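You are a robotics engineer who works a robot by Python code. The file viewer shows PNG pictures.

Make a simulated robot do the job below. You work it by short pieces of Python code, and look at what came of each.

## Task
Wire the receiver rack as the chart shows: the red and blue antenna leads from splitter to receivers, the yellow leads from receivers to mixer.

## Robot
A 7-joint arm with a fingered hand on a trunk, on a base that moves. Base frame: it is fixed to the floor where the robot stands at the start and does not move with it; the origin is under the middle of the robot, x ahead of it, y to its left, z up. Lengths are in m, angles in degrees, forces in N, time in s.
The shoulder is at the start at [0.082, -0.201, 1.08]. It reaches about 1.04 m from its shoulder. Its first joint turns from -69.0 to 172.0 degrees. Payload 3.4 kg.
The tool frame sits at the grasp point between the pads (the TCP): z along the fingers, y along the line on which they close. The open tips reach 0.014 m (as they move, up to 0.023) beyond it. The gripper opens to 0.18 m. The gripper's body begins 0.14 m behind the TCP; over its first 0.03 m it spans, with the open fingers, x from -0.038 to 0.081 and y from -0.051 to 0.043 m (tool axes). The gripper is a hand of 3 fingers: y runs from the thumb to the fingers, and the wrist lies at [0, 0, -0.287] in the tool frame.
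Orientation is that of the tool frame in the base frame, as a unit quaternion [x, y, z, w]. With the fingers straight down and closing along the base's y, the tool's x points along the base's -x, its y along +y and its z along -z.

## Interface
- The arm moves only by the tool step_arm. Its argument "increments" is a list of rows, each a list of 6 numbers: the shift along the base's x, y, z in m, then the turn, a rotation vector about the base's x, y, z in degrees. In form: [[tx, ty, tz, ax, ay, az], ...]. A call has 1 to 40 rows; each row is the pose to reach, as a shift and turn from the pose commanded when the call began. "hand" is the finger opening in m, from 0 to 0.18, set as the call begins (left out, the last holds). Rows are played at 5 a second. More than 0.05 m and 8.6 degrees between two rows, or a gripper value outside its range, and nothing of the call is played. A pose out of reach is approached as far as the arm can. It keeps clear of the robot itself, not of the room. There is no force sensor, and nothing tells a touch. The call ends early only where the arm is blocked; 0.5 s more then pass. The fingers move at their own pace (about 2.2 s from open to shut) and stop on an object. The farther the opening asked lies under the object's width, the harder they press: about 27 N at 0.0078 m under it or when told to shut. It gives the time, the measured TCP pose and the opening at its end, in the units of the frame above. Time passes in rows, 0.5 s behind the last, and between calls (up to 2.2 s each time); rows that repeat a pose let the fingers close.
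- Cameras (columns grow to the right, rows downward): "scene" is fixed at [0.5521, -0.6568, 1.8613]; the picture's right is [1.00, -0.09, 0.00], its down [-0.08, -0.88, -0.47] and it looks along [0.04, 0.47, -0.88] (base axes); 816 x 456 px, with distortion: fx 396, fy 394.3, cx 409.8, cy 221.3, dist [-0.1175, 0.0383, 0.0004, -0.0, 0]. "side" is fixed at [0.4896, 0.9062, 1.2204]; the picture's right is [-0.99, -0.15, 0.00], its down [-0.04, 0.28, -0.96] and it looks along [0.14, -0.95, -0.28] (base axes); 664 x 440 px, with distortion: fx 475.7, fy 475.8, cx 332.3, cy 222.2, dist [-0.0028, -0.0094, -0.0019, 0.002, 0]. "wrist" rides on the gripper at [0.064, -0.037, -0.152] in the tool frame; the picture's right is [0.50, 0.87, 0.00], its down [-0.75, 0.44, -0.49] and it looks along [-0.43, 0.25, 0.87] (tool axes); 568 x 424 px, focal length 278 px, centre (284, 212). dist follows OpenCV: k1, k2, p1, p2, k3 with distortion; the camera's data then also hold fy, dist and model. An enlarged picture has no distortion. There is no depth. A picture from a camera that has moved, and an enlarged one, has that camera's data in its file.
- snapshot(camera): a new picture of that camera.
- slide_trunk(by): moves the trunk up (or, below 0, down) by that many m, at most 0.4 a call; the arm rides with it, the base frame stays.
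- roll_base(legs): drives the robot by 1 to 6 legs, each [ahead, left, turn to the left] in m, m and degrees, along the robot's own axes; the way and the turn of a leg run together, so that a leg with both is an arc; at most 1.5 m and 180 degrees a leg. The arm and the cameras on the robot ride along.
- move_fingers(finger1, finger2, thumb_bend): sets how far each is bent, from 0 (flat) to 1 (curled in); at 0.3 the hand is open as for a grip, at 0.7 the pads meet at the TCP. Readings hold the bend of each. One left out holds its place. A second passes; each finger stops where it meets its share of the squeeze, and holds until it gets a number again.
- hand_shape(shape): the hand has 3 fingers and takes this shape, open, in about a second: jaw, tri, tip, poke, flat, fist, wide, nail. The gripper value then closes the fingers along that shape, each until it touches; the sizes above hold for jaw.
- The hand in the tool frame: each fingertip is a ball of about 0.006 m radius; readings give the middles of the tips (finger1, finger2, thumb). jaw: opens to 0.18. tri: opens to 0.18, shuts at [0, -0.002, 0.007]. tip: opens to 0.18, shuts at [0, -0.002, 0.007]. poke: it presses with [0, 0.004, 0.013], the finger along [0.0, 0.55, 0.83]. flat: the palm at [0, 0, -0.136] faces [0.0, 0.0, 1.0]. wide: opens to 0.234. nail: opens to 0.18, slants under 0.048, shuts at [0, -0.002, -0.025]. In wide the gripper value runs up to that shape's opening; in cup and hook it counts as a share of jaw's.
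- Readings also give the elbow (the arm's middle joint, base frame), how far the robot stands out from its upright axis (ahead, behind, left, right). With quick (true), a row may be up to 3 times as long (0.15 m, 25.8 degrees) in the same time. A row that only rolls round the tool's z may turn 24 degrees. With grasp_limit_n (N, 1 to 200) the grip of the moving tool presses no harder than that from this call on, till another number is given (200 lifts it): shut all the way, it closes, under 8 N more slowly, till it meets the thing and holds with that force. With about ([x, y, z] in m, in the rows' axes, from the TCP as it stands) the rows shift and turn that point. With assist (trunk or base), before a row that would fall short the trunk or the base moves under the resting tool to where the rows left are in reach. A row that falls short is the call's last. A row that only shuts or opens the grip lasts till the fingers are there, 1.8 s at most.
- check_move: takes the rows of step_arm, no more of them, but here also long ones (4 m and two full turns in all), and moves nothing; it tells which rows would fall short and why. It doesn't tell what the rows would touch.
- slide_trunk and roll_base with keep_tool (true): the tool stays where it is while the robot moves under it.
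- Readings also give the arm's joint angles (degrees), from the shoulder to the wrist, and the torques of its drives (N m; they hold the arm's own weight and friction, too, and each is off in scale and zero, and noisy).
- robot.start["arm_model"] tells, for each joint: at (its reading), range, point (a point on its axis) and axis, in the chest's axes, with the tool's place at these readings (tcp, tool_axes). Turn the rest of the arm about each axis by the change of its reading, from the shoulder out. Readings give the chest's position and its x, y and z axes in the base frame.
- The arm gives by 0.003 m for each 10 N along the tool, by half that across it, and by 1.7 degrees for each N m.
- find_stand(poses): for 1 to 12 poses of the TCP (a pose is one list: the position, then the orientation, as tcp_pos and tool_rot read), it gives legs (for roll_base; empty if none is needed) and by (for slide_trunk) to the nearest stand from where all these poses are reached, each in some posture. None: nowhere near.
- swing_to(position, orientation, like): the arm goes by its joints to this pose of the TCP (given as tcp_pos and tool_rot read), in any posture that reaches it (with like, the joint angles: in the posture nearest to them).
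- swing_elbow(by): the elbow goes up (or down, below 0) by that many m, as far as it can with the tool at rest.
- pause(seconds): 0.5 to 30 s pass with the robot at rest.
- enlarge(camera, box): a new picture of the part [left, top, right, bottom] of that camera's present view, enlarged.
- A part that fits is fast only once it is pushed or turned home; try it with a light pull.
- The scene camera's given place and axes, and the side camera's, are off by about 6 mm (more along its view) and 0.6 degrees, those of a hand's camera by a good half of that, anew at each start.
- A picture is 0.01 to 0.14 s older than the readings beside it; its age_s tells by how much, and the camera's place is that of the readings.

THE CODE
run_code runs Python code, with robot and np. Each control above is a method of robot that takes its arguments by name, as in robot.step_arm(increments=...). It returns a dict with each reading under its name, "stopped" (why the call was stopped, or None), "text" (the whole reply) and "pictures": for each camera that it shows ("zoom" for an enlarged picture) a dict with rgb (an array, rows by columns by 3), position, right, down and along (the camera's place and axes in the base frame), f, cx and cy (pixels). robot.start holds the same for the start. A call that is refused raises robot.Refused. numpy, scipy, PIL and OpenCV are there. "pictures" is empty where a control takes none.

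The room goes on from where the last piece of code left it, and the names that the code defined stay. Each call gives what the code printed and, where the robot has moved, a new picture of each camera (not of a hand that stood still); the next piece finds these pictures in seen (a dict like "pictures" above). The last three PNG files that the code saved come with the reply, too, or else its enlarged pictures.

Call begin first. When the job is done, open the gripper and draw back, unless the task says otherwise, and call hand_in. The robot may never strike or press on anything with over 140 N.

Request:
begin()

```text
The code runs in /workdir/runs/start0.
clock: 0.0
tcp_pos: [0.2909, -0.3214, 1.2656]
tool_rot: [-0.001, 1.0, 0.002, -0.001]
finger_gap: 0.1797
shape: jaw
bend: [0.3, 0.3, 0.3]
fingertips: [[0.0825, 0.0475, 0.0072], [-0.0831, 0.0476, 0.0073], [-0.0003, -0.096, 0.0076]]
joint angles: [34.0, 143.4, 10.5, 93.6, -31.8, 115.0, 101.6]
joint torques: [2.31, 7.26, 3.96, -5.9, 0.59, 0.04, -0.06]
elbow: [-0.007, -0.4241, 1.3823]
trunk travel left (down, up): [-0.189, 0.353]
robot x, y, heading: [-0.0001, 0.001, 0.1]
stands out: [0.383, 0.255, 0.235, 0.509]
chest position: [0.0642, -0.0058, 1.0829]
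chest axes: [[0.9779, 0.001, -0.209], [0.0, 1.0, 0.0047], [0.209, -0.0046, 0.9779]]
at 0 s; pictures: scene, wrist, side
```

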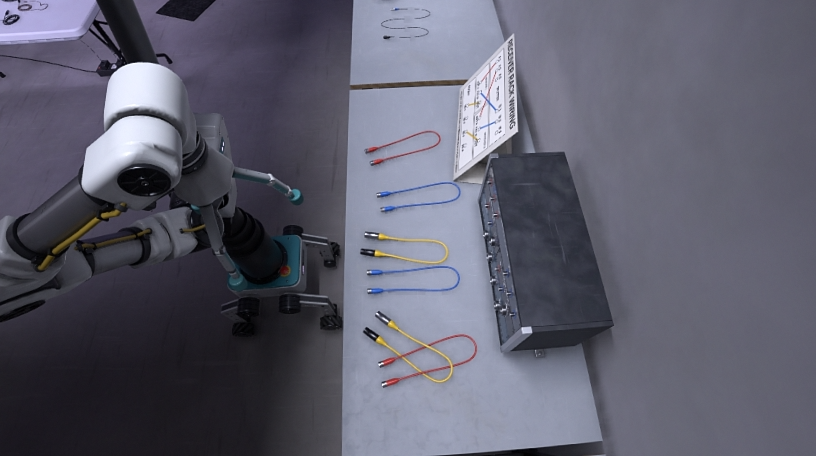

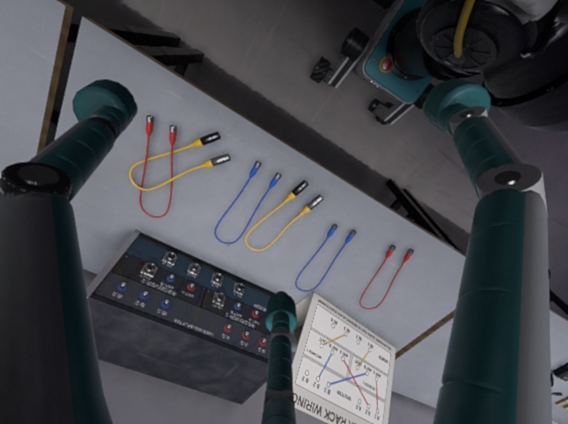

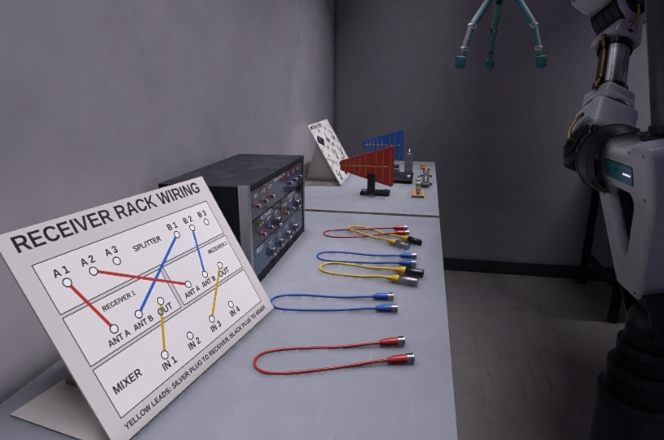

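```python
import numpy as np, cv2, json
from PIL import Image
print(robot.start.keys())
print(robot.start['arm_model'])
def save(p,name):
    Image.fromarray(np.asarray(p['rgb']).astype(np.uint8)).save(name)
r=robot.enlarge(camera='side',box=[0,165,290,440]); save(r['pictures']['zoom'],'a.png')
print({k:v for k,v in r['pictures']['zoom'].items() if k!='rgb'}, r['pictures']['zoom']['rgb'].shape)
r=robot.enlarge(camera='wrist',box=[85,220,295,400]); save(r['pictures']['zoom'],'b.png')
r=robot.enlarge(camera='scene',box=[345,220,545,400]); save(r['pictures']['zoom'],'c.png')
print(r['text'])
```

```text
dict_keys(['stopped', 'text', 'clock', 'tcp_pos', 'tool_rot', 'finger_gap', 'shape', 'bend', 'fingertips', 'joint angles', 'joint torques', 'elbow', 'trunk travel left (down, up)', 'robot x, y, heading', 'stands out', 'chest position', 'chest axes', 'pictures', 'arm_model'])
{'at': [33.99, 143.45, 10.53, 93.57, -31.77, 114.97, 101.56], 'range': [[-66.0, 170.0], [-23.0, 147.0], [-147.0, 147.0], [2.0, 144.0], [-164.0, 164.0], [-115.0, 115.0], [-172.0, 172.0]], 'point': [[0.0176, -0.1209, 0.0008], [0.0176, -0.1959, 0.0012], [-0.0345, -0.2642, 0.0783], [-0.1318, -0.4189, 0.2788], [-0.0561, -0.4164, 0.3694], [0.1194, -0.3066, 0.5105], [0.1309, -0.3071, 0.4567]], 'axis': [[-0.001, -1.0, 0.0046], [-0.8281, -0.0018, -0.5606], [-0.451, -0.592, 0.668], [-0.4788, 0.792, 0.3787], [0.7799, 0.1857, 0.5978], [-0.1948, 0.9796, -0.05], [0.2099, -0.0082, -0.9777]], 'slides': [False, False, False, False, False, False, False], 'tcp': [0.1797, -0.3089, 0.2297], 'tool_axes': [[-0.9777, -0.0006, -0.2099], [0.0011, 1.0, -0.0081], [0.2099, -0.0082, -0.9777]]}
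{'position': array([0.4896, 0.9062, 1.2204]), 'right': array([-0.9893, -0.1456,  0.    ]), 'down': array([-0.0405,  0.2754, -0.9605]), 'along': array([ 0.1399, -0.9502, -0.2784]), 'f': 753.7, 'cx': 537.3, 'cy': 90.5, 'age_s': 0.042} (441, 664, 3)
2.42 times; it has an f, cx and cy of its own
at 0 s; pictures: a.png, b.png, c.png
```

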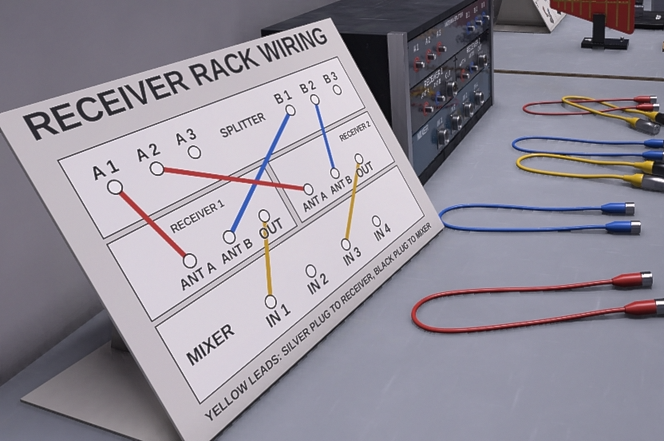

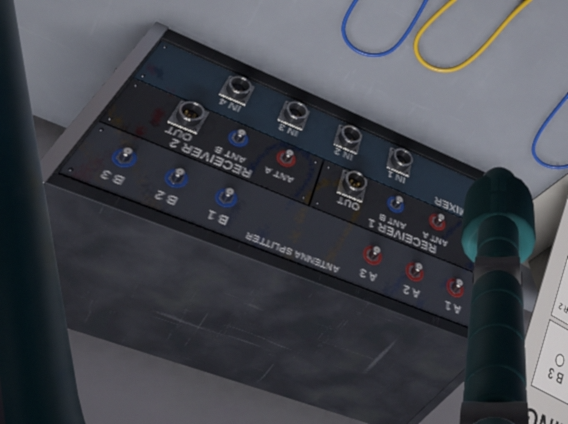

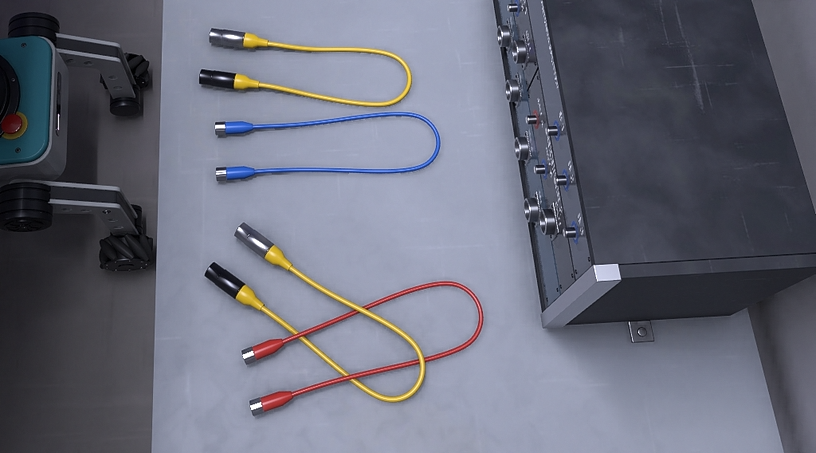

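```python
r=robot.enlarge(camera='side',box=[310,215,440,315]); save(r['pictures']['zoom'],'a.png')
r=robot.enlarge(camera='side',box=[220,150,340,290]); save(r['pictures']['zoom'],'b.png')
r=robot.enlarge(camera='side',box=[430,0,570,90]); save(r['pictures']['zoom'],'c.png')
for k,p in robot.start['pictures'].items(): print(k,{a:b for a,b in p.items() if a!='rgb'})
```

```text
scene {'position': array([ 0.5521, -0.6568,  1.8613]), 'right': array([ 0.9957, -0.0925,  0.    ]), 'down': array([-0.0814, -0.8768, -0.4739]), 'along': array([ 0.0438,  0.4719, -0.8806]), 'f': 396.0, 'cx': 409.8, 'cy': 221.3, 'fy': 394.3, 'dist': array([-0.1175,  0.0383,  0.0004, -0.    ,  0.    ]), 'model': 'radial', 'age_s': 0.079}
wrist {'position': array([ 0.2263, -0.3585,  1.4186]), 'right': array([-0.5012,  0.8653,  0.0015]), 'down': array([0.7538, 0.4359, 0.4917]), 'along': array([ 0.4248,  0.2477, -0.8708]), 'f': 278.4, 'cx': 284.0, 'cy': 212.0, 'age_s': 0.021}
side {'position': array([0.4896, 0.9062, 1.2204]), 'right': array([-0.9893, -0.1456,  0.    ]), 'down': array([-0.0405,  0.2754, -0.9605]), 'along': array([ 0.1399, -0.9502, -0.2784]), 'f': 475.7, 'cx': 332.3, 'cy': 222.2, 'fy': 475.8, 'dist': array([-0.0028, -0.0094, -0.0019,  0.002 ,  0.    ]), 'model': 'radial', 'age_s': 0.042}
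at 0 s; pictures: a.png, b.png, c.png
```

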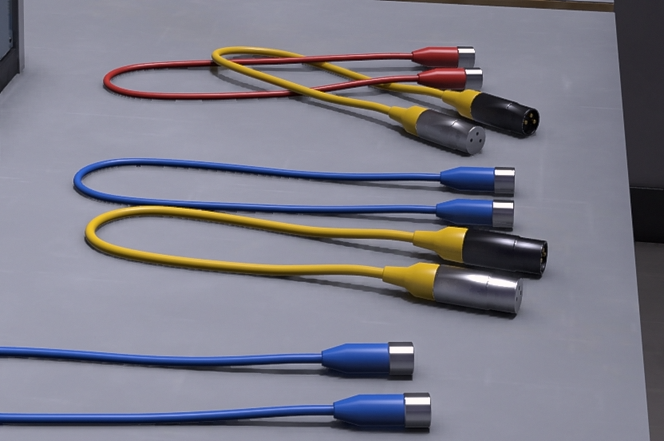

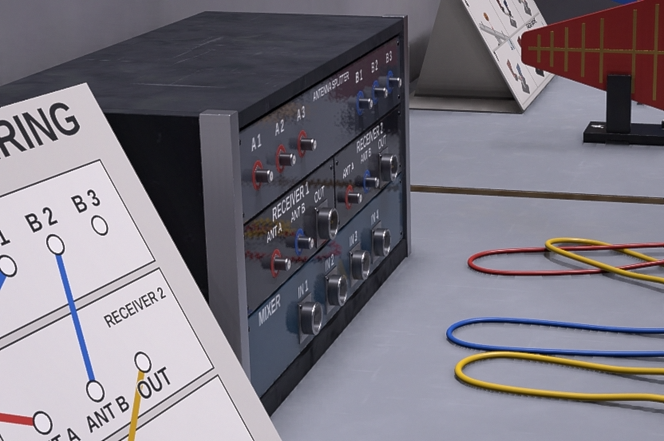

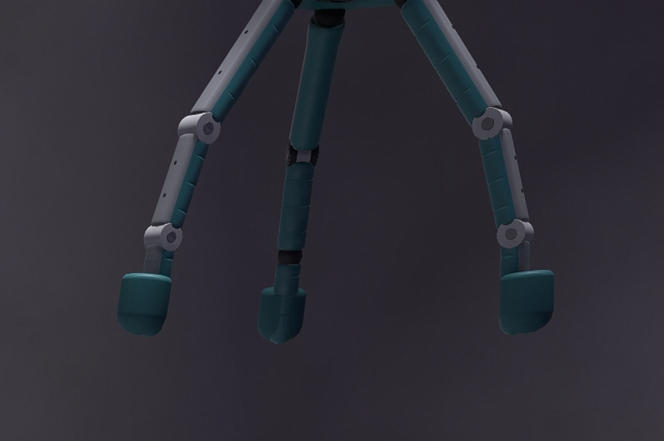

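```python
lib = r'''
import numpy as np, cv2
from PIL import Image, ImageDraw
from scipy.spatial.transform import Rotation as Rot
def save(p,name):
    a = p['rgb'] if isinstance(p,dict) else p
    Image.fromarray(np.asarray(a).astype(np.uint8)).save(name)
def camR(p):
    R=np.array([p['right'],p['down'],p['along']],float).T
    U,S,Vt=np.linalg.svd(R); return U@Vt
def camK(p): return np.array([[p['f'],0,p['cx']],[0,p.get('fy',p['f']),p['cy']],[0,0,1.]])
def ray(p,uv):
    d=np.array(p.get('dist',np.zeros(5)),float)
    n=cv2.undistortPoints(np.array([[uv]],float),camK(p),d)[0,0]
    v=camR(p)@np.array([n[0],n[1],1.]); return np.array(p['position'],float),v/np.linalg.norm(v)
def proj(p,X):
    X=np.atleast_2d(np.array(X,float))
    Xc=(X-np.array(p['position']))@camR(p)
    d=np.array(p.get('dist',np.zeros(5)),float)
    uv=cv2.projectPoints(Xc.reshape(-1,1,3),np.zeros(3),np.zeros(3),camK(p),d)[0].reshape(-1,2)
    return uv if len(uv)>1 else uv[0]
def tri(*obs):
    A=np.zeros((3,3));b=np.zeros(3);rs=[]
    for p,uv in obs:
        o,v=ray(p,uv);M=np.eye(3)-np.outer(v,v);A+=M;b+=M@o;rs.append((o,M))
    X=np.linalg.solve(A,b)
    return X,[round(float(np.linalg.norm(M@(X-o))),4) for o,M in rs]
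def onz(p,uv,z):
    o,v=ray(p,uv);return o+v*(z-o[2])/v[2]
def onplane(p,uv,P,n):
    o,v=ray(p,uv);return o+v*np.dot(np.array(P)-o,n)/np.dot(v,n)
np.set_printoptions(precision=4,suppress=True,linewidth=160)
'''
open('lib.py','w').write(lib); exec(lib)
S=robot.start['pictures']
sc,sd,wr=S['scene'],S['side'],S['wrist']
print('red near A',tri((sc,(367,150)),(sd,(412,360)),(wr,(411,250))))
print('red near B',tri((sc,(372,163)),(sd,(402,341)),(wr,(392,247))))
print('blue A',tri((sc,(378,195)),(sd,(395,308)),(wr,(353,231))))
print('blue B',tri((sc,(382,209)),(sd,(391,296)),(wr,(335,226))))
print('silver',tri((sc,(365,234)),(sd,(420,282)),(wr,(321,198))))
print('black',tri((sc,(361,252)),(sd,(423,273)),(wr,(306,182))))
zs=robot.enlarge(camera='side',box=[220,150,340,290])['pictures']['zoom']
zw=robot.enlarge(camera='wrist',box=[85,220,295,400])['pictures']['zoom']
for n,a,b in [('A1',(269,177),(457,289)),('A2',(292,160),(415,272)),('A3',(313,145),(373,257)),('B1',(371,104),(228,198)),('B2',(385,93),(176,178)),('B3',(399,82),(124,158)),('R1A',(288,265),(438,220)),('R1B',(311,243),(396,202)),('R1O',(333,223),(354,182)),('R2A',(360,197),(285,156)),('R2B',(377,182),(237,137)),('R2O',(395,167),(189,112)),('I1',(317,318),(401,157)),('I2',(342,290),(347,133)),('I3',(366,264),(294,110)),('I4',(386,241),(236,86))]:
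    print(n,tri((zs,a),(zw,b)))
```

```text
red near A (array([0.4702, 0.2067, 0.7821]), [0.016, 0.0103, 0.0084])
red near B (array([0.4866, 0.1494, 0.7837]), [0.014, 0.0099, 0.0064])
blue A (array([0.5   , 0.0206, 0.7832]), [0.0139, 0.0085, 0.0071])
blue B (array([ 0.51  , -0.0329,  0.7848]), [0.0136, 0.0088, 0.0062])
silver (array([ 0.4523, -0.115 ,  0.7872]), [0.0141, 0.0142, 0.003])
black (array([ 0.4388, -0.172 ,  0.7852]), [0.0131, 0.0096, 0.0042])
A1 (array([ 0.8004, -0.0839,  0.9631]), [0.0039, 0.0039])
A2 (array([ 0.7982, -0.1355,  0.963 ]), [0.0037, 0.0037])
A3 (array([ 0.796 , -0.1844,  0.9639]), [0.0045, 0.0045])
B1 (array([ 0.7867, -0.3421,  0.9646]), [0.0045, 0.0045])
B2 (array([ 0.7856, -0.3934,  0.9644]), [0.0045, 0.0045])
B3 (array([ 0.7831, -0.4425,  0.9654]), [0.0045, 0.0045])
R1A (array([ 0.7984, -0.1156,  0.8872]), [0.0031, 0.0031])
R1B (array([ 0.7957, -0.171 ,  0.8877]), [0.0029, 0.0029])
R1O (array([ 0.7915, -0.2252,  0.8879]), [0.002, 0.002])
R2A (array([ 0.7894, -0.3064,  0.8892]), [0.0034, 0.0034])
R2B (array([ 0.7873, -0.3604,  0.8896]), [0.0043, 0.0043])
R2O (array([ 0.7816, -0.4149,  0.8891]), [0.0028, 0.0028])
I1 (array([ 0.7936, -0.1761,  0.8231]), [0.0014, 0.0014])
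I2 (array([ 0.7915, -0.2488,  0.8224]), [0.0014, 0.0014])
I3 (array([ 0.7872, -0.3168,  0.8243]), [0.0018, 0.0018])
I4 (array([ 0.7851, -0.3869,  0.8252]), [0.0025, 0.0025])
at 0 s; pictures: 008_zoom.png, 009_zoom.png
```

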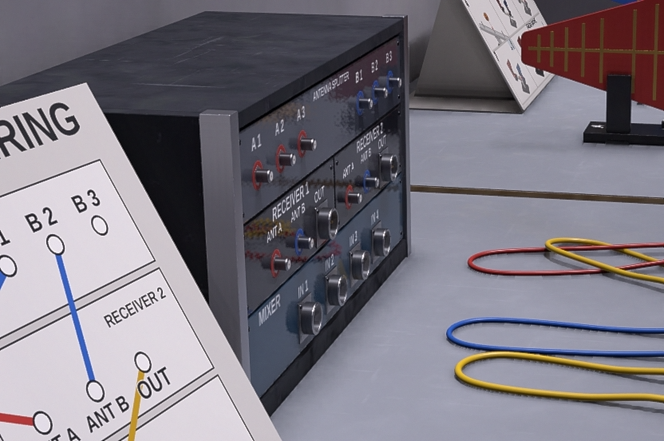

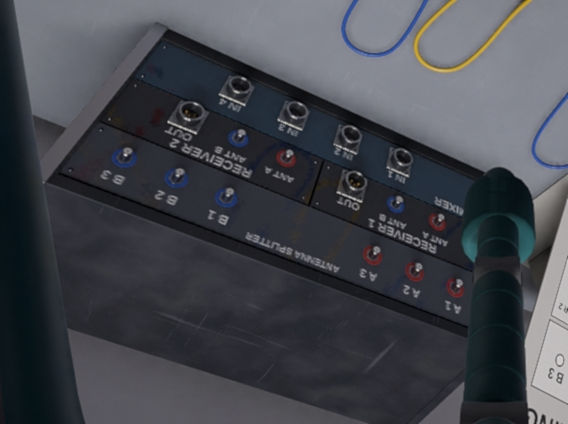

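```python
r=robot.step_arm(increments=[[0,0,0,0,0,0]]*10,hand=0.025)
print(r['text'])
save(robot.enlarge(camera='side',box=[430,0,570,90])['pictures']['zoom'],'a.png')
save(robot.enlarge(camera='wrist',box=[184,130,384,290])['pictures']['zoom'],'b.png')
```

```text
clock: 5.1
tcp_pos: [0.2879, -0.3194, 1.2678]
tool_rot: [-0.001, 1.0, 0.002, -0.001]
finger_gap: 0.0239
shape: jaw
bend: [0.64, 0.64, 0.65]
fingertips: [[0.0165, 0.0096, 0.0059], [-0.0163, 0.0086, 0.0073], [0.0001, -0.0195, 0.0085]]
joint angles: [34.0, 143.6, 10.6, 93.6, -31.5, 115.0, 101.7]
joint torques: [1.8, 7.43, 3.87, -6.0, 0.64, 0.15, -0.1]
elbow: [-0.008, -0.4243, 1.3829]
joints allow a turn about the tool's z of: [70.0, -270.0]
trunk travel left (down, up): [-0.189, 0.353]
robot x, y, heading: [-0.0001, 0.001, 0.1]
stands out: [0.353, 0.255, 0.235, 0.509]
chest position: [0.0641, -0.0057, 1.0829]
chest axes: [[0.9779, 0.001, -0.2089], [0.0, 1.0, 0.0046], [0.2089, -0.0045, 0.9779]]
at 5 s; pictures: scene, wrist, side, a.png, b.png
```

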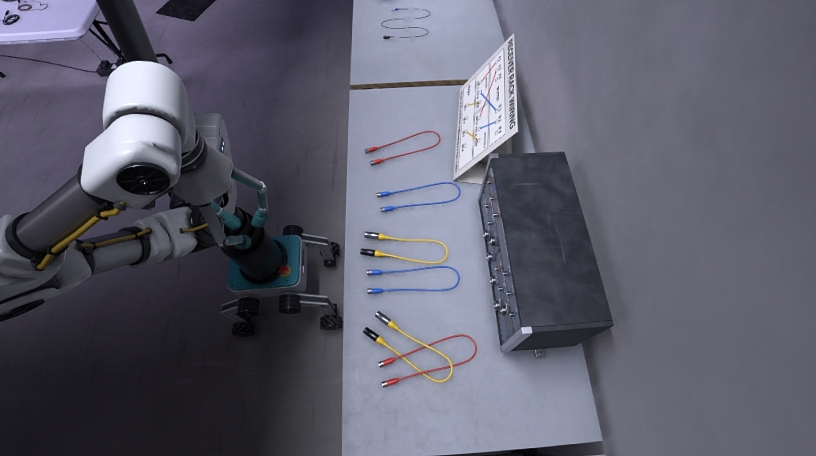

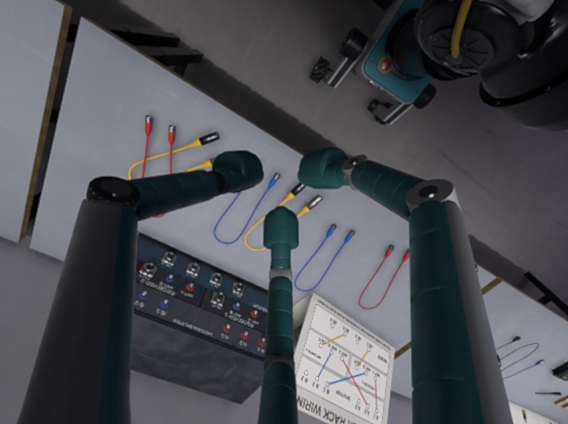

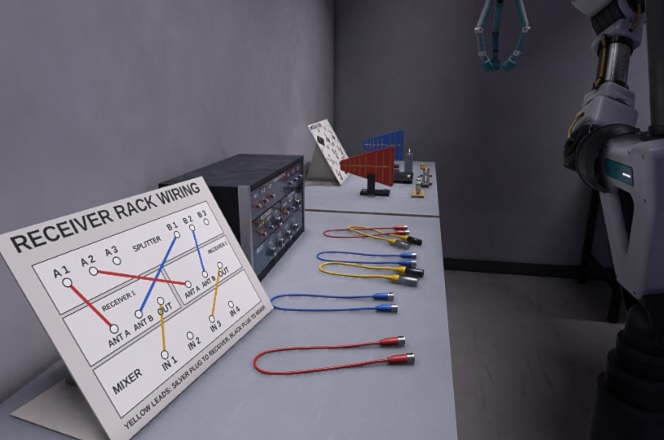

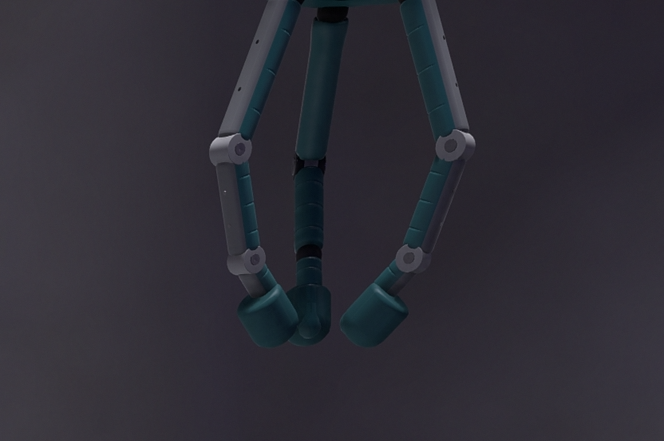

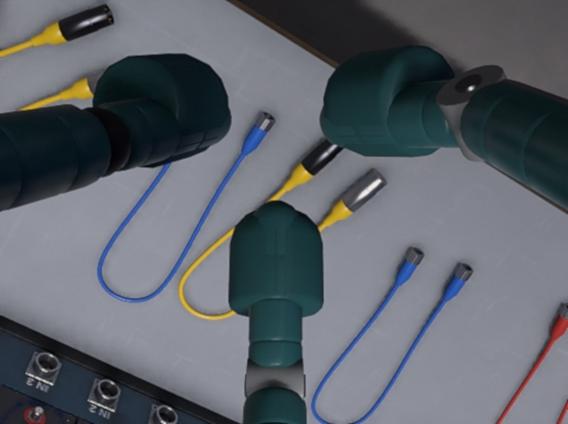

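```python
lib2 = r'''
import pickle, time
AM=robot.start['arm_model']
def fk(q,st):
    C=np.array(st['chest axes'],float).T; U,_,Vt=np.linalg.svd(C); C=U@Vt; c=np.array(st['chest position'])
    R=np.eye(3);t=np.zeros(3);pts=[];axs=[]
    for i in range(7):
        a=np.array(AM['axis'][i]);a=a/np.linalg.norm(a);p=np.array(AM['point'][i])
        pts.append(C@(R@p+t)+c);axs.append(C@R@a)
        Ri=Rot.from_rotvec(a*np.radians(q[i]-AM['at'][i])).as_matrix()
        t=R@(p-Ri@p)+t;R=R@Ri
    T=np.array(AM['tool_axes'],float).T;U,_,Vt=np.linalg.svd(T);T=U@Vt
    return C@(R@np.array(AM['tcp'])+t)+c, C@R@T, np.array(pts), np.array(axs)
QLO=np.array([a for a,b in AM['range']]);QHI=np.array([b for a,b in AM['range']])
def ik(p,R,q0,st,w=0.003):
    from scipy.optimize import least_squares
    q0=np.clip(np.array(q0,float),QLO+.1,QHI-.1)
    def f(q):
        pp,RR,_,_=fk(q,st)
        return np.r_[(pp-p)*10,Rot.from_matrix(RR@R.T).as_rotvec()*2,w*np.radians(q-q0),0.02*((q-(QLO+QHI)/2)/((QHI-QLO)/2))**6]
    s=least_squares(f,q0,bounds=(QLO,QHI));return s.x,np.linalg.norm(s.fun[:6])
ST={'s':None}
def upd(r):
    if 'tcp_pos' in r: ST['s']=r
    return r
def pose(r=None):
    r=r or ST['s'];return np.array(r['tcp_pos'],float),Rot.from_quat(r['tool_rot']).as_matrix()
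def brief(r=None):
    r=r or ST['s']
    print('t',r['clock'],'tcp',r['tcp_pos'],'q',r['joint angles'],'bend',r['bend'],'stopped',r.get('stopped'))
def mkrows(dp,rv,sp=0.03,sa=6.,hold=0,ease=True):
    n=int(max(1,np.ceil(np.linalg.norm(dp)/sp),np.ceil(np.linalg.norm(rv)/sa)))
    if ease and n>=3:
        w=np.array([.35,.7]+[1]*(n-2)+[.7,.35]);s=np.cumsum(w)/w.sum()
    else: s=np.arange(1,n+1)/n
    s=list(s)+[1.]*hold
    return [[float(x) for x in np.r_[dp*k,rv*k]] for k in s]
def step(dp=(0,0,0),rv=(0,0,0),sp=0.03,sa=6.,hold=0,about=None,**kw):
    dp=np.array(dp,float);rv=np.array(rv,float)
    rows=mkrows(dp,rv,sp,sa,hold)
    if len(rows)>40:
        ab=None if about is None else np.array(about,float)
        r=step(dp/2,rv/2,sp,sa,0,ab,**kw)
        if r.get('stopped'): return r
        if ab is not None: ab=Rot.from_rotvec(np.radians(rv/2)).apply(ab)
        return step(dp/2,rv/2,sp,sa,hold,ab,**kw)
    if about is not None: kw['about']=[float(x) for x in about]
    r=upd(robot.step_arm(increments=rows,**kw))
    if r.get('stopped'): print('STOPPED',r['stopped'])
    return r
def delta(p,R):
    p0,R0=pose();R=R0 if R is None else R
    return np.array(p,float)-p0,np.degrees(Rot.from_matrix(R@R0.T).as_rotvec())
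def goto(p,R=None,sp=0.03,sa=6.,fix=0,**kw):
    if R is None: R=pose()[1]
    dp,rv=delta(p,R);r=step(dp,rv,sp,sa,**kw)
    for i in range(fix):
        if r.get('stopped'): break
        dp,rv=delta(p,R)
        if np.linalg.norm(dp)<0.0006 and np.linalg.norm(rv)<0.4: break
        r=step(dp,rv,sp,sa,hold=1)
    return r
def chk(p,R):
    dp,rv=delta(p,R);r=robot.check_move(increments=mkrows(dp,rv,0.06,12.)[:40]);return r['text']
T3=np.array([-np.cos(np.pi/6),0.5,0])   # finger2's radial direction in the tool
L3=np.cross([0,0,1.],T3)
def Rg(yaw,tilt,roll=0,pitch=0):
    # plug heading yaw (deg from +x), hand leaning back by tilt from the vertical; roll about the plug axis; pitch nose up
    th=np.radians(tilt);d=np.array([1.,0,0]);u=np.array([0,0,1.])
    z=d*np.sin(th)-u*np.cos(th);t=d*np.cos(th)+u*np.sin(th)
    W=np.array([t,np.cross(z,t),z]).T;B=np.array([T3,L3,[0,0,1.]]).T
    return Rot.from_euler('ZYX',[yaw,-pitch,roll],degrees=True).as_matrix()@W@B.T
def snap(cam,box=None):
    r=robot.snapshot(camera=cam) if box is None else robot.enlarge(camera=cam,box=[int(round(b)) for b in box])
    p=dict(r['pictures'][cam if box is None else 'zoom']);p['cam']=cam;p['tcp']=pose();p['box']=box
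    return p
'''
open('lib2.py','w').write(lib2); exec(lib2)
r=upd(robot.pause(seconds=0.5)); brief()
st=ST['s']; print(fk(st['joint angles'],st)[:2], pose())
print(Rot.from_matrix(Rg(0,0)).as_quat(), Rg(0,40))
for nm,p,R in [('view',[0.62,-0.26,1.0],Rg(0,40)),('ins top',[0.77,-0.084,0.964],Rg(-2.7,40)),('ins bot',[0.75,-0.32,0.824],Rg(-2.7,40))]:
    print(nm,chk(p,R)); q,e=ik(np.array(p),R,st['joint angles'],st); print(q.round(),e,fk(q,st)[2][3])
```

```text
t 5.6 tcp [0.2881, -0.3198, 1.2682] q [34.0, 143.6, 10.6, 93.5, -31.5, 115.1, 101.6] bend [0.64, 0.64, 0.65] stopped None
(array([ 0.2869, -0.3141,  1.2696]), array([[-1.    , -0.0013, -0.0003],
       [-0.0013,  1.    , -0.0021],
       [ 0.0003, -0.0021, -1.    ]])) (array([ 0.2881, -0.3198,  1.2682]), array([[-1.   , -0.002, -0.002],
       [-0.002,  1.   ,  0.004],
       [ 0.002,  0.004, -1.   ]]))
[0.2588 0.9659 0.     0.    ] [[-0.6634  0.383   0.6428]
 [ 0.5     0.866   0.    ]
 [-0.5567  0.3214 -0.766 ]]
view every row is in reach
fingertips at the last pose, as now bent (base frame): [[0.618, -0.244, 0.988], [0.64, -0.26, 1.006], [0.619, -0.276, 0.987]]
[ -2. 132.  21. 117. -84.  45. 172.] 0.001310680041736613 [ 0.1766 -0.4802  1.3295]
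ins top would fall short: row 11, 12, 13 (row 11: joint 2, 7 at its end (1 is at the shoulder); short by 0.037 m and 3.0 degrees; another posture of the arm reaches the last pose; with assist the robot looks for a place from which the rows are in reach)
fingertips at the last pose, as now bent (base frame): [[0.769, -0.068, 0.952], [0.79, -0.085, 0.97], [0.768, -0.1, 0.951]]
[ -66.  147.   94.   86. -110.   79.  172.] 0.18273784686786773 [ 0.4125 -0.3868  1.1524]
ins bot every row is in reach
fingertips at the last pose, as now bent (base frame): [[0.749, -0.304, 0.812], [0.77, -0.321, 0.83], [0.748, -0.336, 0.811]]
[-31. 147.  10.  94. -82.  15. 172.] 0.0524922524736924 [ 0.3282 -0.4067  1.2945]
at 6 s; pictures: scene, wrist, side
```

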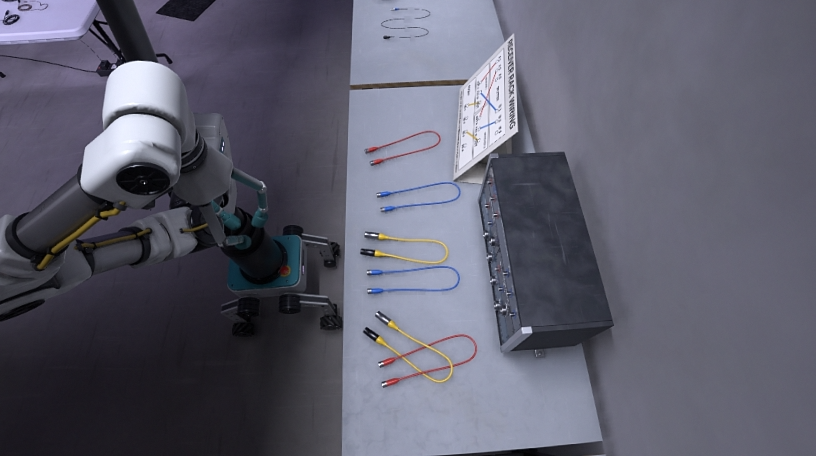

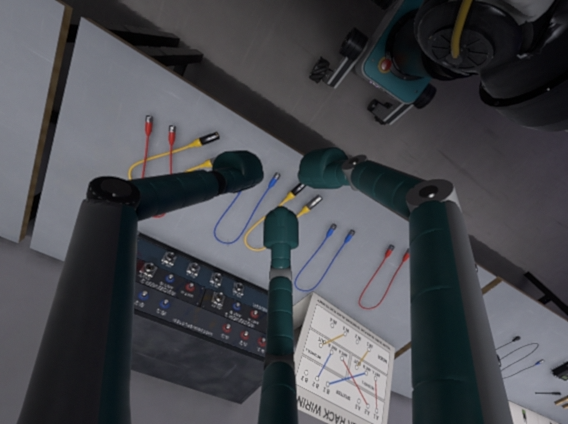

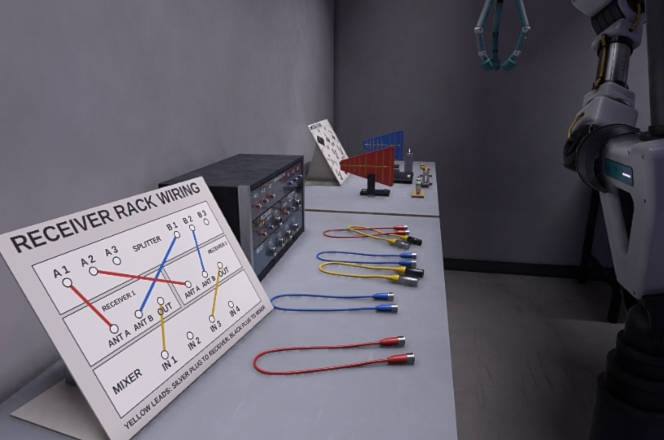

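```python
import copy
def family(p,R,st,n=60,seed=0):
    rng=np.random.default_rng(seed);out=[]
    for i in range(n):
        q0=rng.uniform(QLO,QHI)
        from scipy.optimize import least_squares
        def f(q):
            pp,RR,_,_=fk(q,st);return np.r_[(pp-p)*10,Rot.from_matrix(RR@R.T).as_rotvec()*2,1e-3*np.radians(q-q0)]
        s=least_squares(f,q0,bounds=(QLO,QHI),max_nfev=60,x_scale=50.)
        if np.linalg.norm(s.fun[:6])<0.005: out.append((s.x,fk(s.x,st)[2][3]))
    out.sort(key=lambda a:(a[0][5]>0,a[1][2]));return out
for dz in [0,0.2]:
    s2=copy.deepcopy({k:st[k] for k in ['chest axes','chest position']});s2['chest position'][2]+=dz
    for nm,p,R in [('ins mid',[0.76,-0.25,0.888],Rg(-2.7,40)),('pick',[0.5,-0.15,0.78],Rg(175,40))]:
        print(dz,nm)
        F=family(np.array(p),R,s2,24)
        for q,e in F: print('   ',q.round(),e.round(2))
```

```text
0 ins mid
    [ 69.  46. -49. 114.  41. -90.  -7.] [ 0.33 -0.46  0.94]
    [ 77.  51. -60. 115.  45. -85.  -2.] [ 0.33 -0.48  0.98]
    [ 78.  51. -62. 115.  46. -84.  -1.] [ 0.33 -0.48  0.99]
    [-59. 125.  65. 116.  56. -61.  16.] [ 0.32 -0.5   1.15]
    [ 61. -23.  35. 112. 154. 103.  80.] [ 0.37 -0.07  0.86]
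    [ 61. -23.  35. 112. 154. 103.  80.] [ 0.37 -0.07  0.86]
    [  69.   44.  -33.   99. -136.   91.  152.] [ 0.34 -0.46  0.94]
    [ 110.   55.  -92.   97. -114.   66.  170.] [ 0.33 -0.5   1.11]
    [ 113.   55.  -96.   96. -113.   65.  171.] [ 0.33 -0.5   1.12]
    [ -62.  126.   77.   96. -111.   62.  172.] [ 0.33 -0.49  1.14]
    [ 118.   54. -103.   96. -111.   62.  172.] [ 0.33 -0.49  1.14]
0 pick
    [  88.   36.  -75.   92.  116. -115. -171.] [ 0.4  -0.4   1.01]
    [ 89.  34. -84.  70. -73. 115. -15.] [ 0.41 -0.39  1.01]
    [ 91.  35. -88.  70. -70. 113. -16.] [ 0.41 -0.39  1.02]
    [ 103.   34. -109.   71.  -57.  104.  -20.] [ 0.42 -0.39  1.08]
    [ 113.   31. -128.   73.  -45.   96.  -26.] [ 0.42 -0.38  1.13]
    [ 117.   28. -136.   73.  -40.   93.  -29.] [ 0.42 -0.37  1.15]
0.2 ins mid
    [ 37.  26. -28. 104.  14. -79. -26.] [ 0.26 -0.36  0.97]
    [ 42.  36. -40. 105.  19. -75. -15.] [ 0.27 -0.41  1.01]
    [ 65.  51. -75. 106.  27. -64.   8.] [ 0.3  -0.48  1.13]
    [-59. 141.  26. 106.  23. -36.  58.] [ 0.38 -0.43  1.35]
    [ 123.  -23.  144.   92.  -53.  -32. -156.] [ 0.43 -0.07  1.38]
    [ 123.  -23.  144.   92.  -53.  -32. -156.] [ 0.43 -0.07  1.38]
    [ 124.  -21.  147.   92.  -53.  -30. -159.] [ 0.43 -0.08  1.39]
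    [  46.   39.  -28.   95. -150.   73.  149.] [ 0.28 -0.43  1.04]
    [  46.   39.  -29.   95. -149.   72.  150.] [ 0.28 -0.43  1.04]
    [  76.   52.  -74.   93. -136.   58.  172.] [ 0.32 -0.49  1.17]
    [  76.   52.  -74.   93. -136.   58.  172.] [ 0.32 -0.49  1.17]
    [  76.   52.  -74.   93. -136.   58.  172.] [ 0.32 -0.49  1.17]
    [ 103.   49. -112.   92. -130.   46. -172.] [ 0.36 -0.47  1.27]
    [ 103.   49. -112.   92. -130.   46. -172.] [ 0.36 -0.47  1.27]
    [ 105.   48. -115.   92. -129.   45. -170.] [ 0.36 -0.47  1.28]
    [ 116.   42. -131.   92. -127.   38. -161.] [ 0.38 -0.44  1.33]
    [ -60.  142.   42.   92. -127.   35. -156.] [ 0.39 -0.42  1.35]
0.2 pick
    [ 68.  26. -71.  52. -96. 109. -29.] [ 0.39 -0.34  1.09]
    [ 72.  27. -81.  52. -88. 105. -29.] [ 0.4  -0.35  1.11]
    [ 74.  27. -85.  52. -85. 103. -29.] [ 0.4  -0.35  1.11]
    [  90.   25. -123.   54.  -55.   88.  -34.] [ 0.43 -0.34  1.19]
    [  96.   21. -137.   56.  -43.   83.  -38.] [ 0.44 -0.32  1.22]
    [106. -18. 147.  72.  39.  76. -81.] [ 0.45 -0.1   1.28]
    [106. -18. 147.  72.  39.  76. -81.] [ 0.45 -0.1   1.28]
at 6 s; pictures: none, as the robot has not moved
```

```python
r=upd(robot.slide_trunk(by=0.12)); brief(); st=ST['s']; print(st['chest position'],st['chest axes'])
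p=np.array([0.52,-0.35,1.22]);R=Rg(20,45)
F=family(p,R,st,30)
for q,e in F: print('   ',q.round(),e.round(2))
```

```text
t 7.8 tcp [0.2897, -0.3207, 1.3872] q [20.5, 147.2, 8.5, 90.1, -30.4, 111.0, 97.6] bend [0.64, 0.64, 0.65] stopped None
[0.0212, -0.0057, 1.2023] [[0.9978, 0.0003, -0.0666], [0.0, 1.0, 0.0047], [0.0666, -0.0047, 0.9978]]
    [  53.   55.    9.  132.   83. -115.  -33.] [ 0.22 -0.52  1.08]
    [ 48.  80.  -0. 132.  94. -88. -33.] [ 0.11 -0.58  1.18]
    [-66.  91. 109. 132.  97. -78. -34.] [ 0.07 -0.59  1.22]
    [-45.  91.  87. 132.  98. -77. -34.] [ 0.07 -0.59  1.22]
    [ 150.  -23.  110.  110.  -95.  -86. -158.] [ 0.25 -0.08  1.5 ]
    [ 159.  -19.  120.  110. -101.  -76. -157.] [ 0.21 -0.1   1.53]
    [  56.   55.   10.  110. -104.  115.  124.] [ 0.23 -0.52  1.09]
    [ 55.  75.  -5. 110. -90.  93. 127.] [ 0.14 -0.57  1.16]
    [113.  87. -73. 110. -80.  79. 126.] [ 0.08 -0.58  1.23]
    [133.  87. -94. 110. -80.  78. 126.] [ 0.08 -0.58  1.23]
    [ 151.   87. -112.  110.  -79.   77.  126.] [ 0.07 -0.58  1.23]
    [-28.  93.  66. 110. -79.  77. 126.] [ 0.07 -0.58  1.24]
    [-21.  93.  59. 110. -79.  76. 125.] [ 0.07 -0.58  1.24]
    [  2.  94.  34. 110. -77.  74. 125.] [ 0.07 -0.58  1.25]
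    [ 14.  96.  22. 110. -76.  72. 124.] [ 0.06 -0.58  1.26]
    [ 20. 146. -28. 120.  -5.  29.  70.] [-0.02 -0.43  1.51]
    [ 20. 147. -29. 121.  -3.  28.  68.] [-0.02 -0.42  1.51]
    [161. -20. 119. 132.  81.  74.   3.] [ 0.2  -0.1   1.54]
    [164. -19. 121. 132.  80.  71.   3.] [ 0.18 -0.1   1.55]
at 8 s; pictures: scene, wrist, side
```

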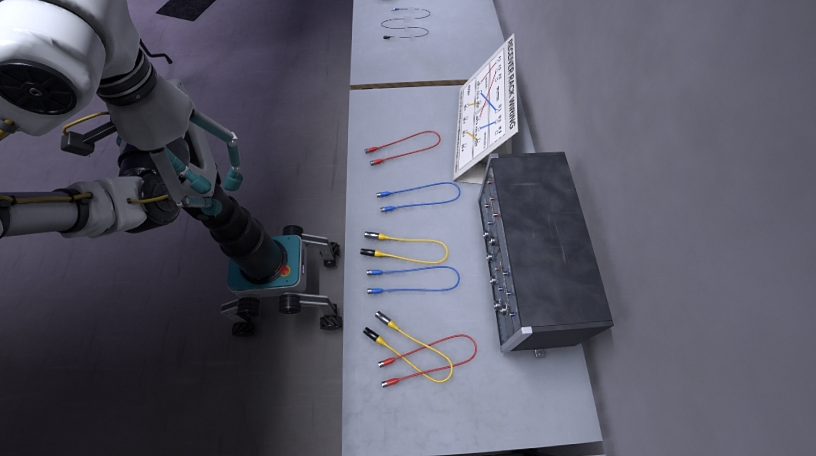

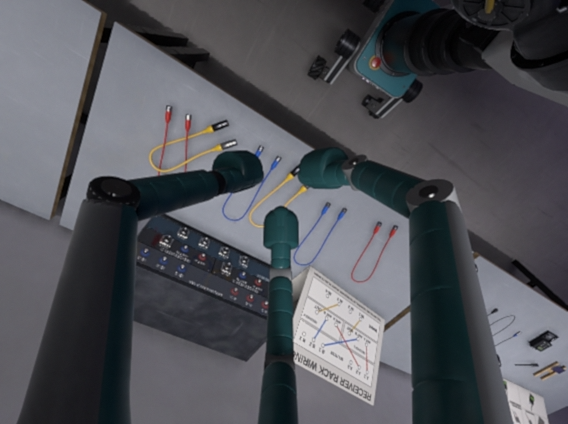

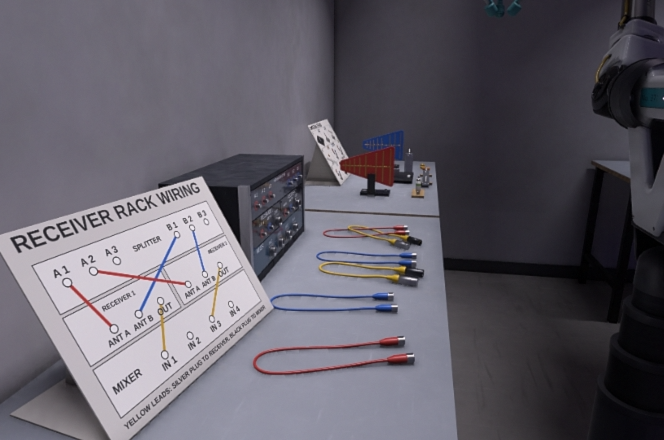

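```python
def swing(p,R,like):
    return upd(robot.swing_to(position=[float(x) for x in p],orientation=[float(x) for x in Rot.from_matrix(R).as_quat()],like=[float(x) for x in like]))
r=swing([0.52,-0.35,1.22],Rg(20,45),[55,70,0,110,-92,98,126]); brief()
r=goto([0.62,-0.3,1.05],Rg(10,35),hand=0.18); print(r['text'])
```

```text
t 11.0 tcp [0.5194, -0.35, 1.22] q [21.4, 100.5, 10.7, 110.6, -72.3, 67.8, 123.8] bend [0.64, 0.64, 0.65] stopped None
clock: 13.3
tcp_pos: [0.6204, -0.2989, 1.0501]
tool_rot: [0.166, 0.938, 0.103, 0.285]
finger_gap: 0.1797
shape: jaw
bend: [0.3, 0.3, 0.3]
fingertips: [[0.0835, 0.0483, 0.0073], [-0.0824, 0.048, 0.0072], [0.0001, -0.0966, 0.0066]]
joint angles: [-21.5, 127.5, 18.1, 106.9, -75.4, 37.4, 145.5]
joint torques: [15.13, 9.04, 7.81, -4.19, 0.59, -0.66, -0.09]
elbow: [0.1699, -0.5001, 1.4079]
joints allow a turn about the tool's z of: [60.0, -320.0]
trunk travel left (down, up): [-0.309, 0.233]
robot x, y, heading: [0.0, 0.001, 0.1]
stands out: [0.712, 0.255, 0.235, 0.593]
chest position: [0.0228, -0.0059, 1.2038]
chest axes: [[0.9978, 0.0004, -0.0664], [0.0, 1.0, 0.0051], [0.0664, -0.0051, 0.9978]]
at 13 s; pictures: scene, wrist, side
```

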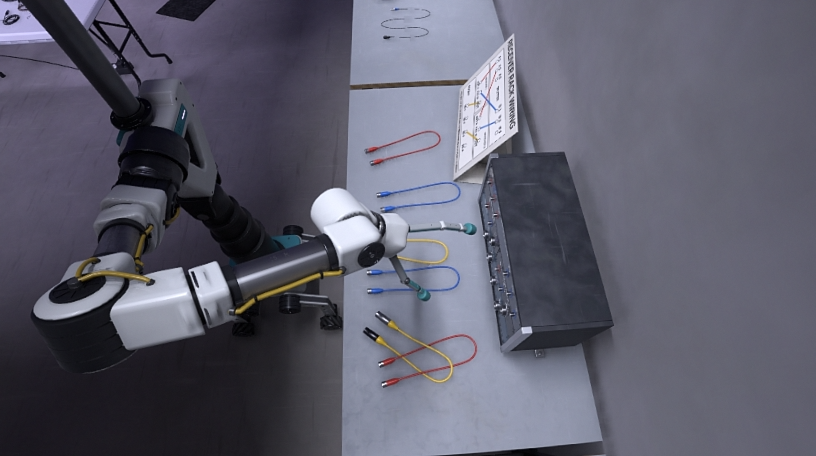

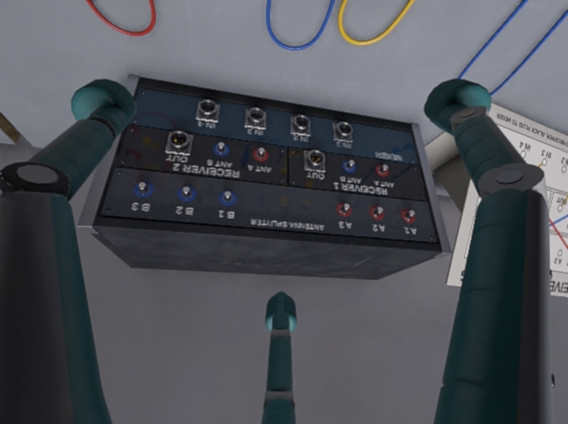

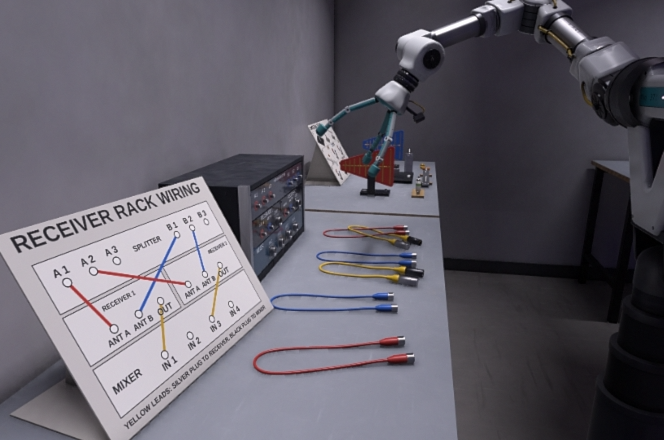

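```python
r=goto([0.66,-0.33,0.93],Rg(0,45)); brief()
w=snap('wrist')
def zoomat(cam,X,half,base=None,aspect=None):
    b=base or snap(cam);uv=proj(b,X);H,W=b['rgb'].shape[:2];hh=half*H/W
    x0=np.clip(uv[0]-half,0,W-2*half);y0=np.clip(uv[1]-hh,0,H-2*hh)
    return snap(cam,[x0,y0,x0+2*half,y0+2*hh])
def up(p,k=1.6):
    a=np.asarray(p['rgb'] if isinstance(p,dict) else p)[::-1,::-1]
    return cv2.resize(np.ascontiguousarray(a),None,fx=k,fy=k,interpolation=cv2.INTER_CUBIC)
save(up(zoomat('wrist',[0.785,-0.39,0.889],55,w)),'a.png')
save(up(zoomat('wrist',[0.787,-0.35,0.824],55,w)),'b.png')
save(up(zoomat('wrist',[0.79,-0.2,0.86],70,w)),'c.png')
```

```text
t 15.4 tcp [0.6615, -0.333, 0.9327] q [-64.7, 111.0, 60.1, 108.1, -120.9, 46.3, 173.4] bend [0.3, 0.3, 0.3] stopped None
at 15 s; pictures: scene, wrist, side, a.png, b.png, c.png
```

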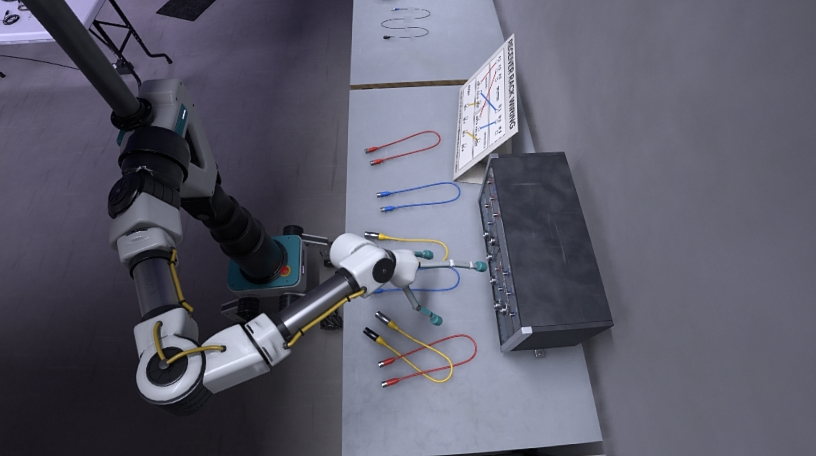

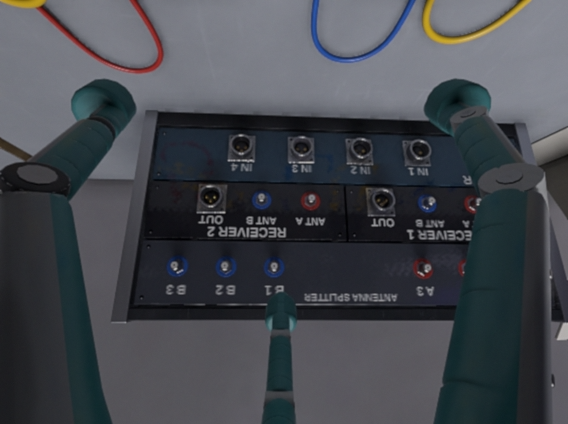

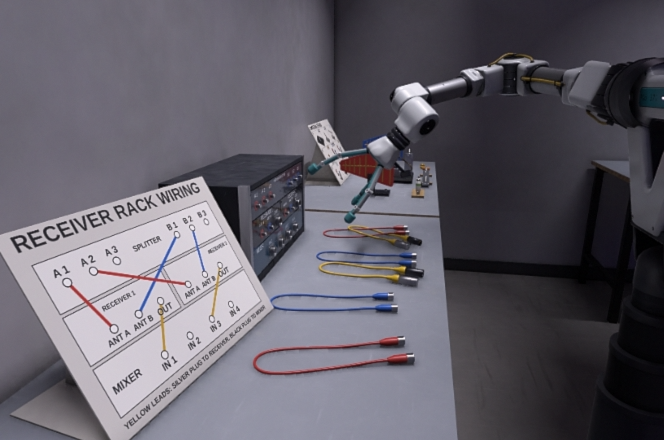

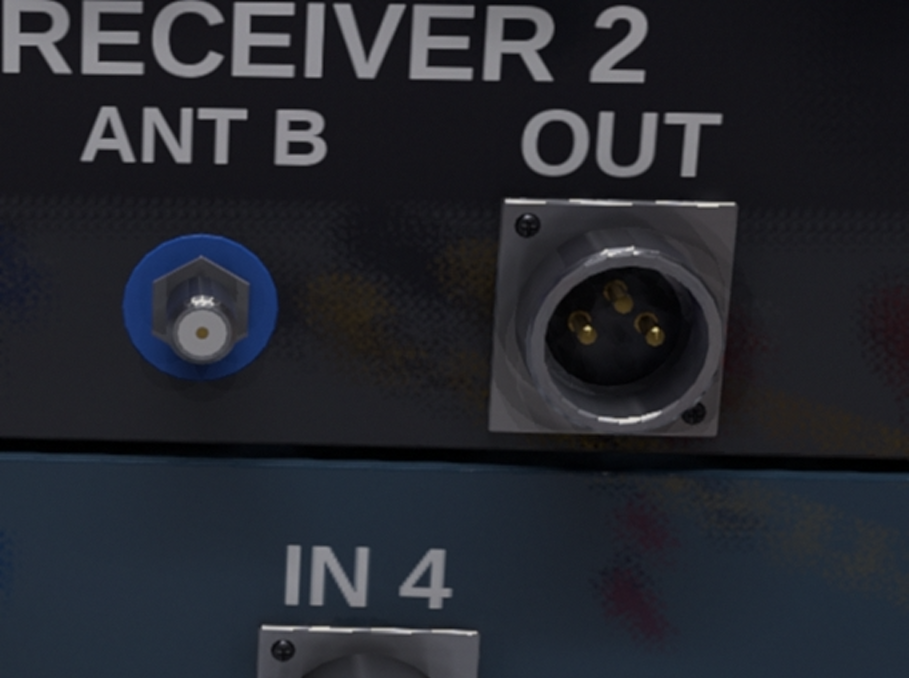

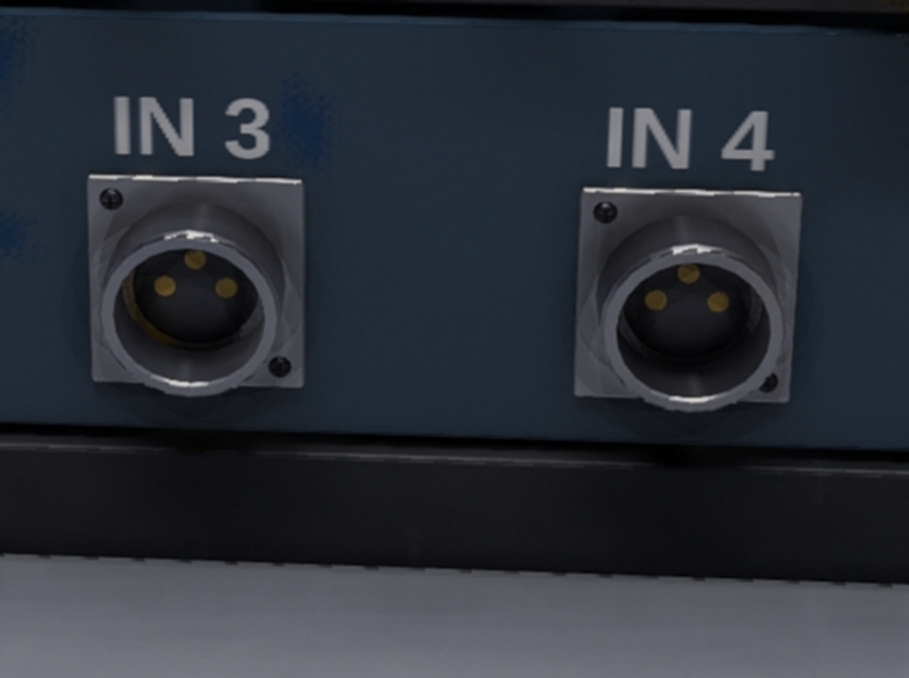

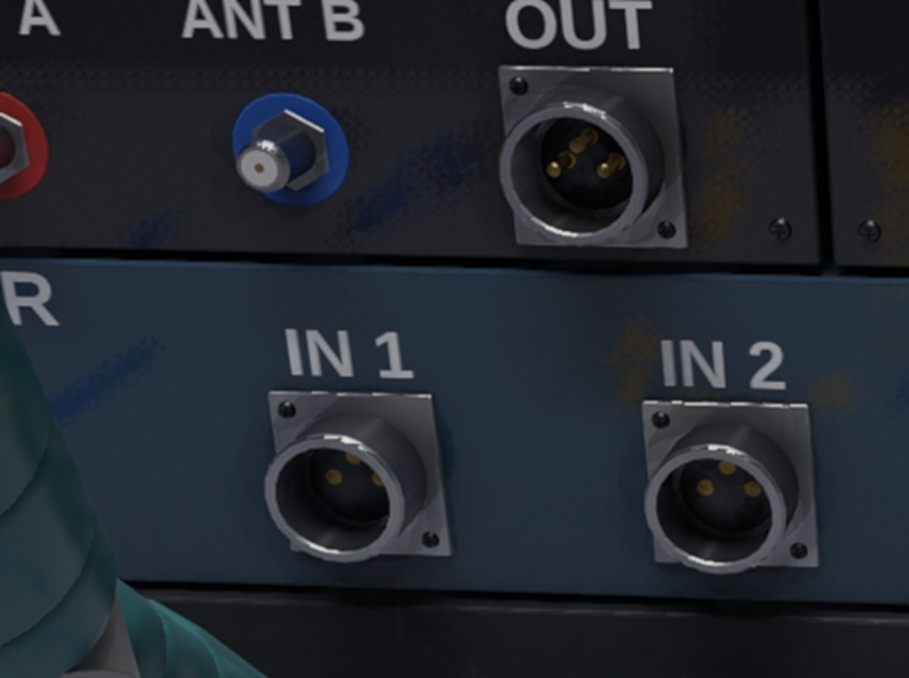

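```python
def mosaic(cam='wrist',n=2,region=None):
    b=snap(cam);H,W=b['rgb'].shape[:2]
    x0,y0,x1,y1=region or (0,0,W,H)
    T=[snap(cam,[x0+(x1-x0)*i/n,y0+(y1-y0)*j/n,x0+(x1-x0)*(i+1)/n,y0+(y1-y0)*(j+1)/n]) for j in range(n) for i in range(n)]
    return dict(base=b,tiles=T,tcp=pose(),st={k:v for k,v in ST['s'].items() if k!='pictures'})
CT=np.array([0.064,-0.037,-0.152])
_p,_R=pose(); CR=_R.T@camR(w); print(CR, _R.T@(w['position']-_p))
def lookpose(target,az,el,dist,spin):
    a=Rot.from_euler('ZY',[az,el],degrees=True).apply([1,0,0])
    right=np.cross([0,0,1.],a);right/=np.linalg.norm(right)  # upside-down picture
    down=np.cross(a,right)
    Rc=np.array([right,down,a]).T@Rot.from_euler('z',spin,degrees=True).as_matrix()
    R=Rc@CR.T;c=np.array(target)-a*dist
    return c-R@CT,R
OPEN=np.array([[0.083,0.048,0.007],[-0.083,0.048,0.007],[0,-0.096,0.007]])
views=[mosaic()]
tg=[0.80,-0.26,0.90]
plan=[(tg,20,25,0.33,0),(tg,25,25,0.36,-45),(tg,10,30,0.36,-90),(tg,-5,35,0.36,-135),(tg,-10,30,0.36,-180),(tg,-30,30,0.36,-120),(tg,-20,30,0.34,-60),(tg,0,40,0.36,-20)]
for a in plan:
    p,R=lookpose(*a);print(p.round(3),(p+OPEN@R.T).round(2).tolist(),(p-0.287*R[:,2]).round(2))
```

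```text
[[ 0.5015 -0.7516 -0.4285]
 [ 0.8652  0.4353  0.249 ]
 [-0.0006 -0.4956  0.8685]] [ 0.0646 -0.0391 -0.152 ]
[ 0.658 -0.312  0.958] [[0.6, -0.25, 0.92], [0.74, -0.28, 1.01], [0.65, -0.4, 0.92]] [ 0.5  -0.37  1.19]
[ 0.643 -0.342  0.974] [[0.58, -0.34, 0.9], [0.69, -0.26, 1.0], [0.68, -0.43, 1.01]] [ 0.43 -0.33  1.17]
[ 0.639 -0.3    0.996] [[0.59, -0.35, 0.93], [0.67, -0.21, 0.97], [0.67, -0.34, 1.08]] [ 0.4  -0.2   1.12]
[ 0.648 -0.254  1.016] [[0.61, -0.34, 1.0], [0.66, -0.2, 0.94], [0.69, -0.23, 1.1]] [ 0.4  -0.13  1.08]
[ 0.642 -0.232  1.005] [[0.64, -0.32, 1.05], [0.65, -0.23, 0.91], [0.66, -0.15, 1.05]] [ 0.36 -0.18  1.01]
[ 0.654 -0.187  1.001] [[0.58, -0.24, 0.97], [0.71, -0.14, 0.94], [0.68, -0.2, 1.09]] [0.5  0.05 1.06]
[ 0.655 -0.217  0.981] [[0.6, -0.19, 0.91], [0.74, -0.18, 0.99], [0.64, -0.3, 1.03]] [ 0.53 -0.04  1.17]
[ 0.647 -0.264  1.015] [[0.59, -0.2, 0.97], [0.74, -0.24, 1.04], [0.62, -0.36, 1.02]] [ 0.54 -0.22  1.28]
at 15 s; pictures: 032_zoom.png, 033_zoom.png, 034_zoom.png
```

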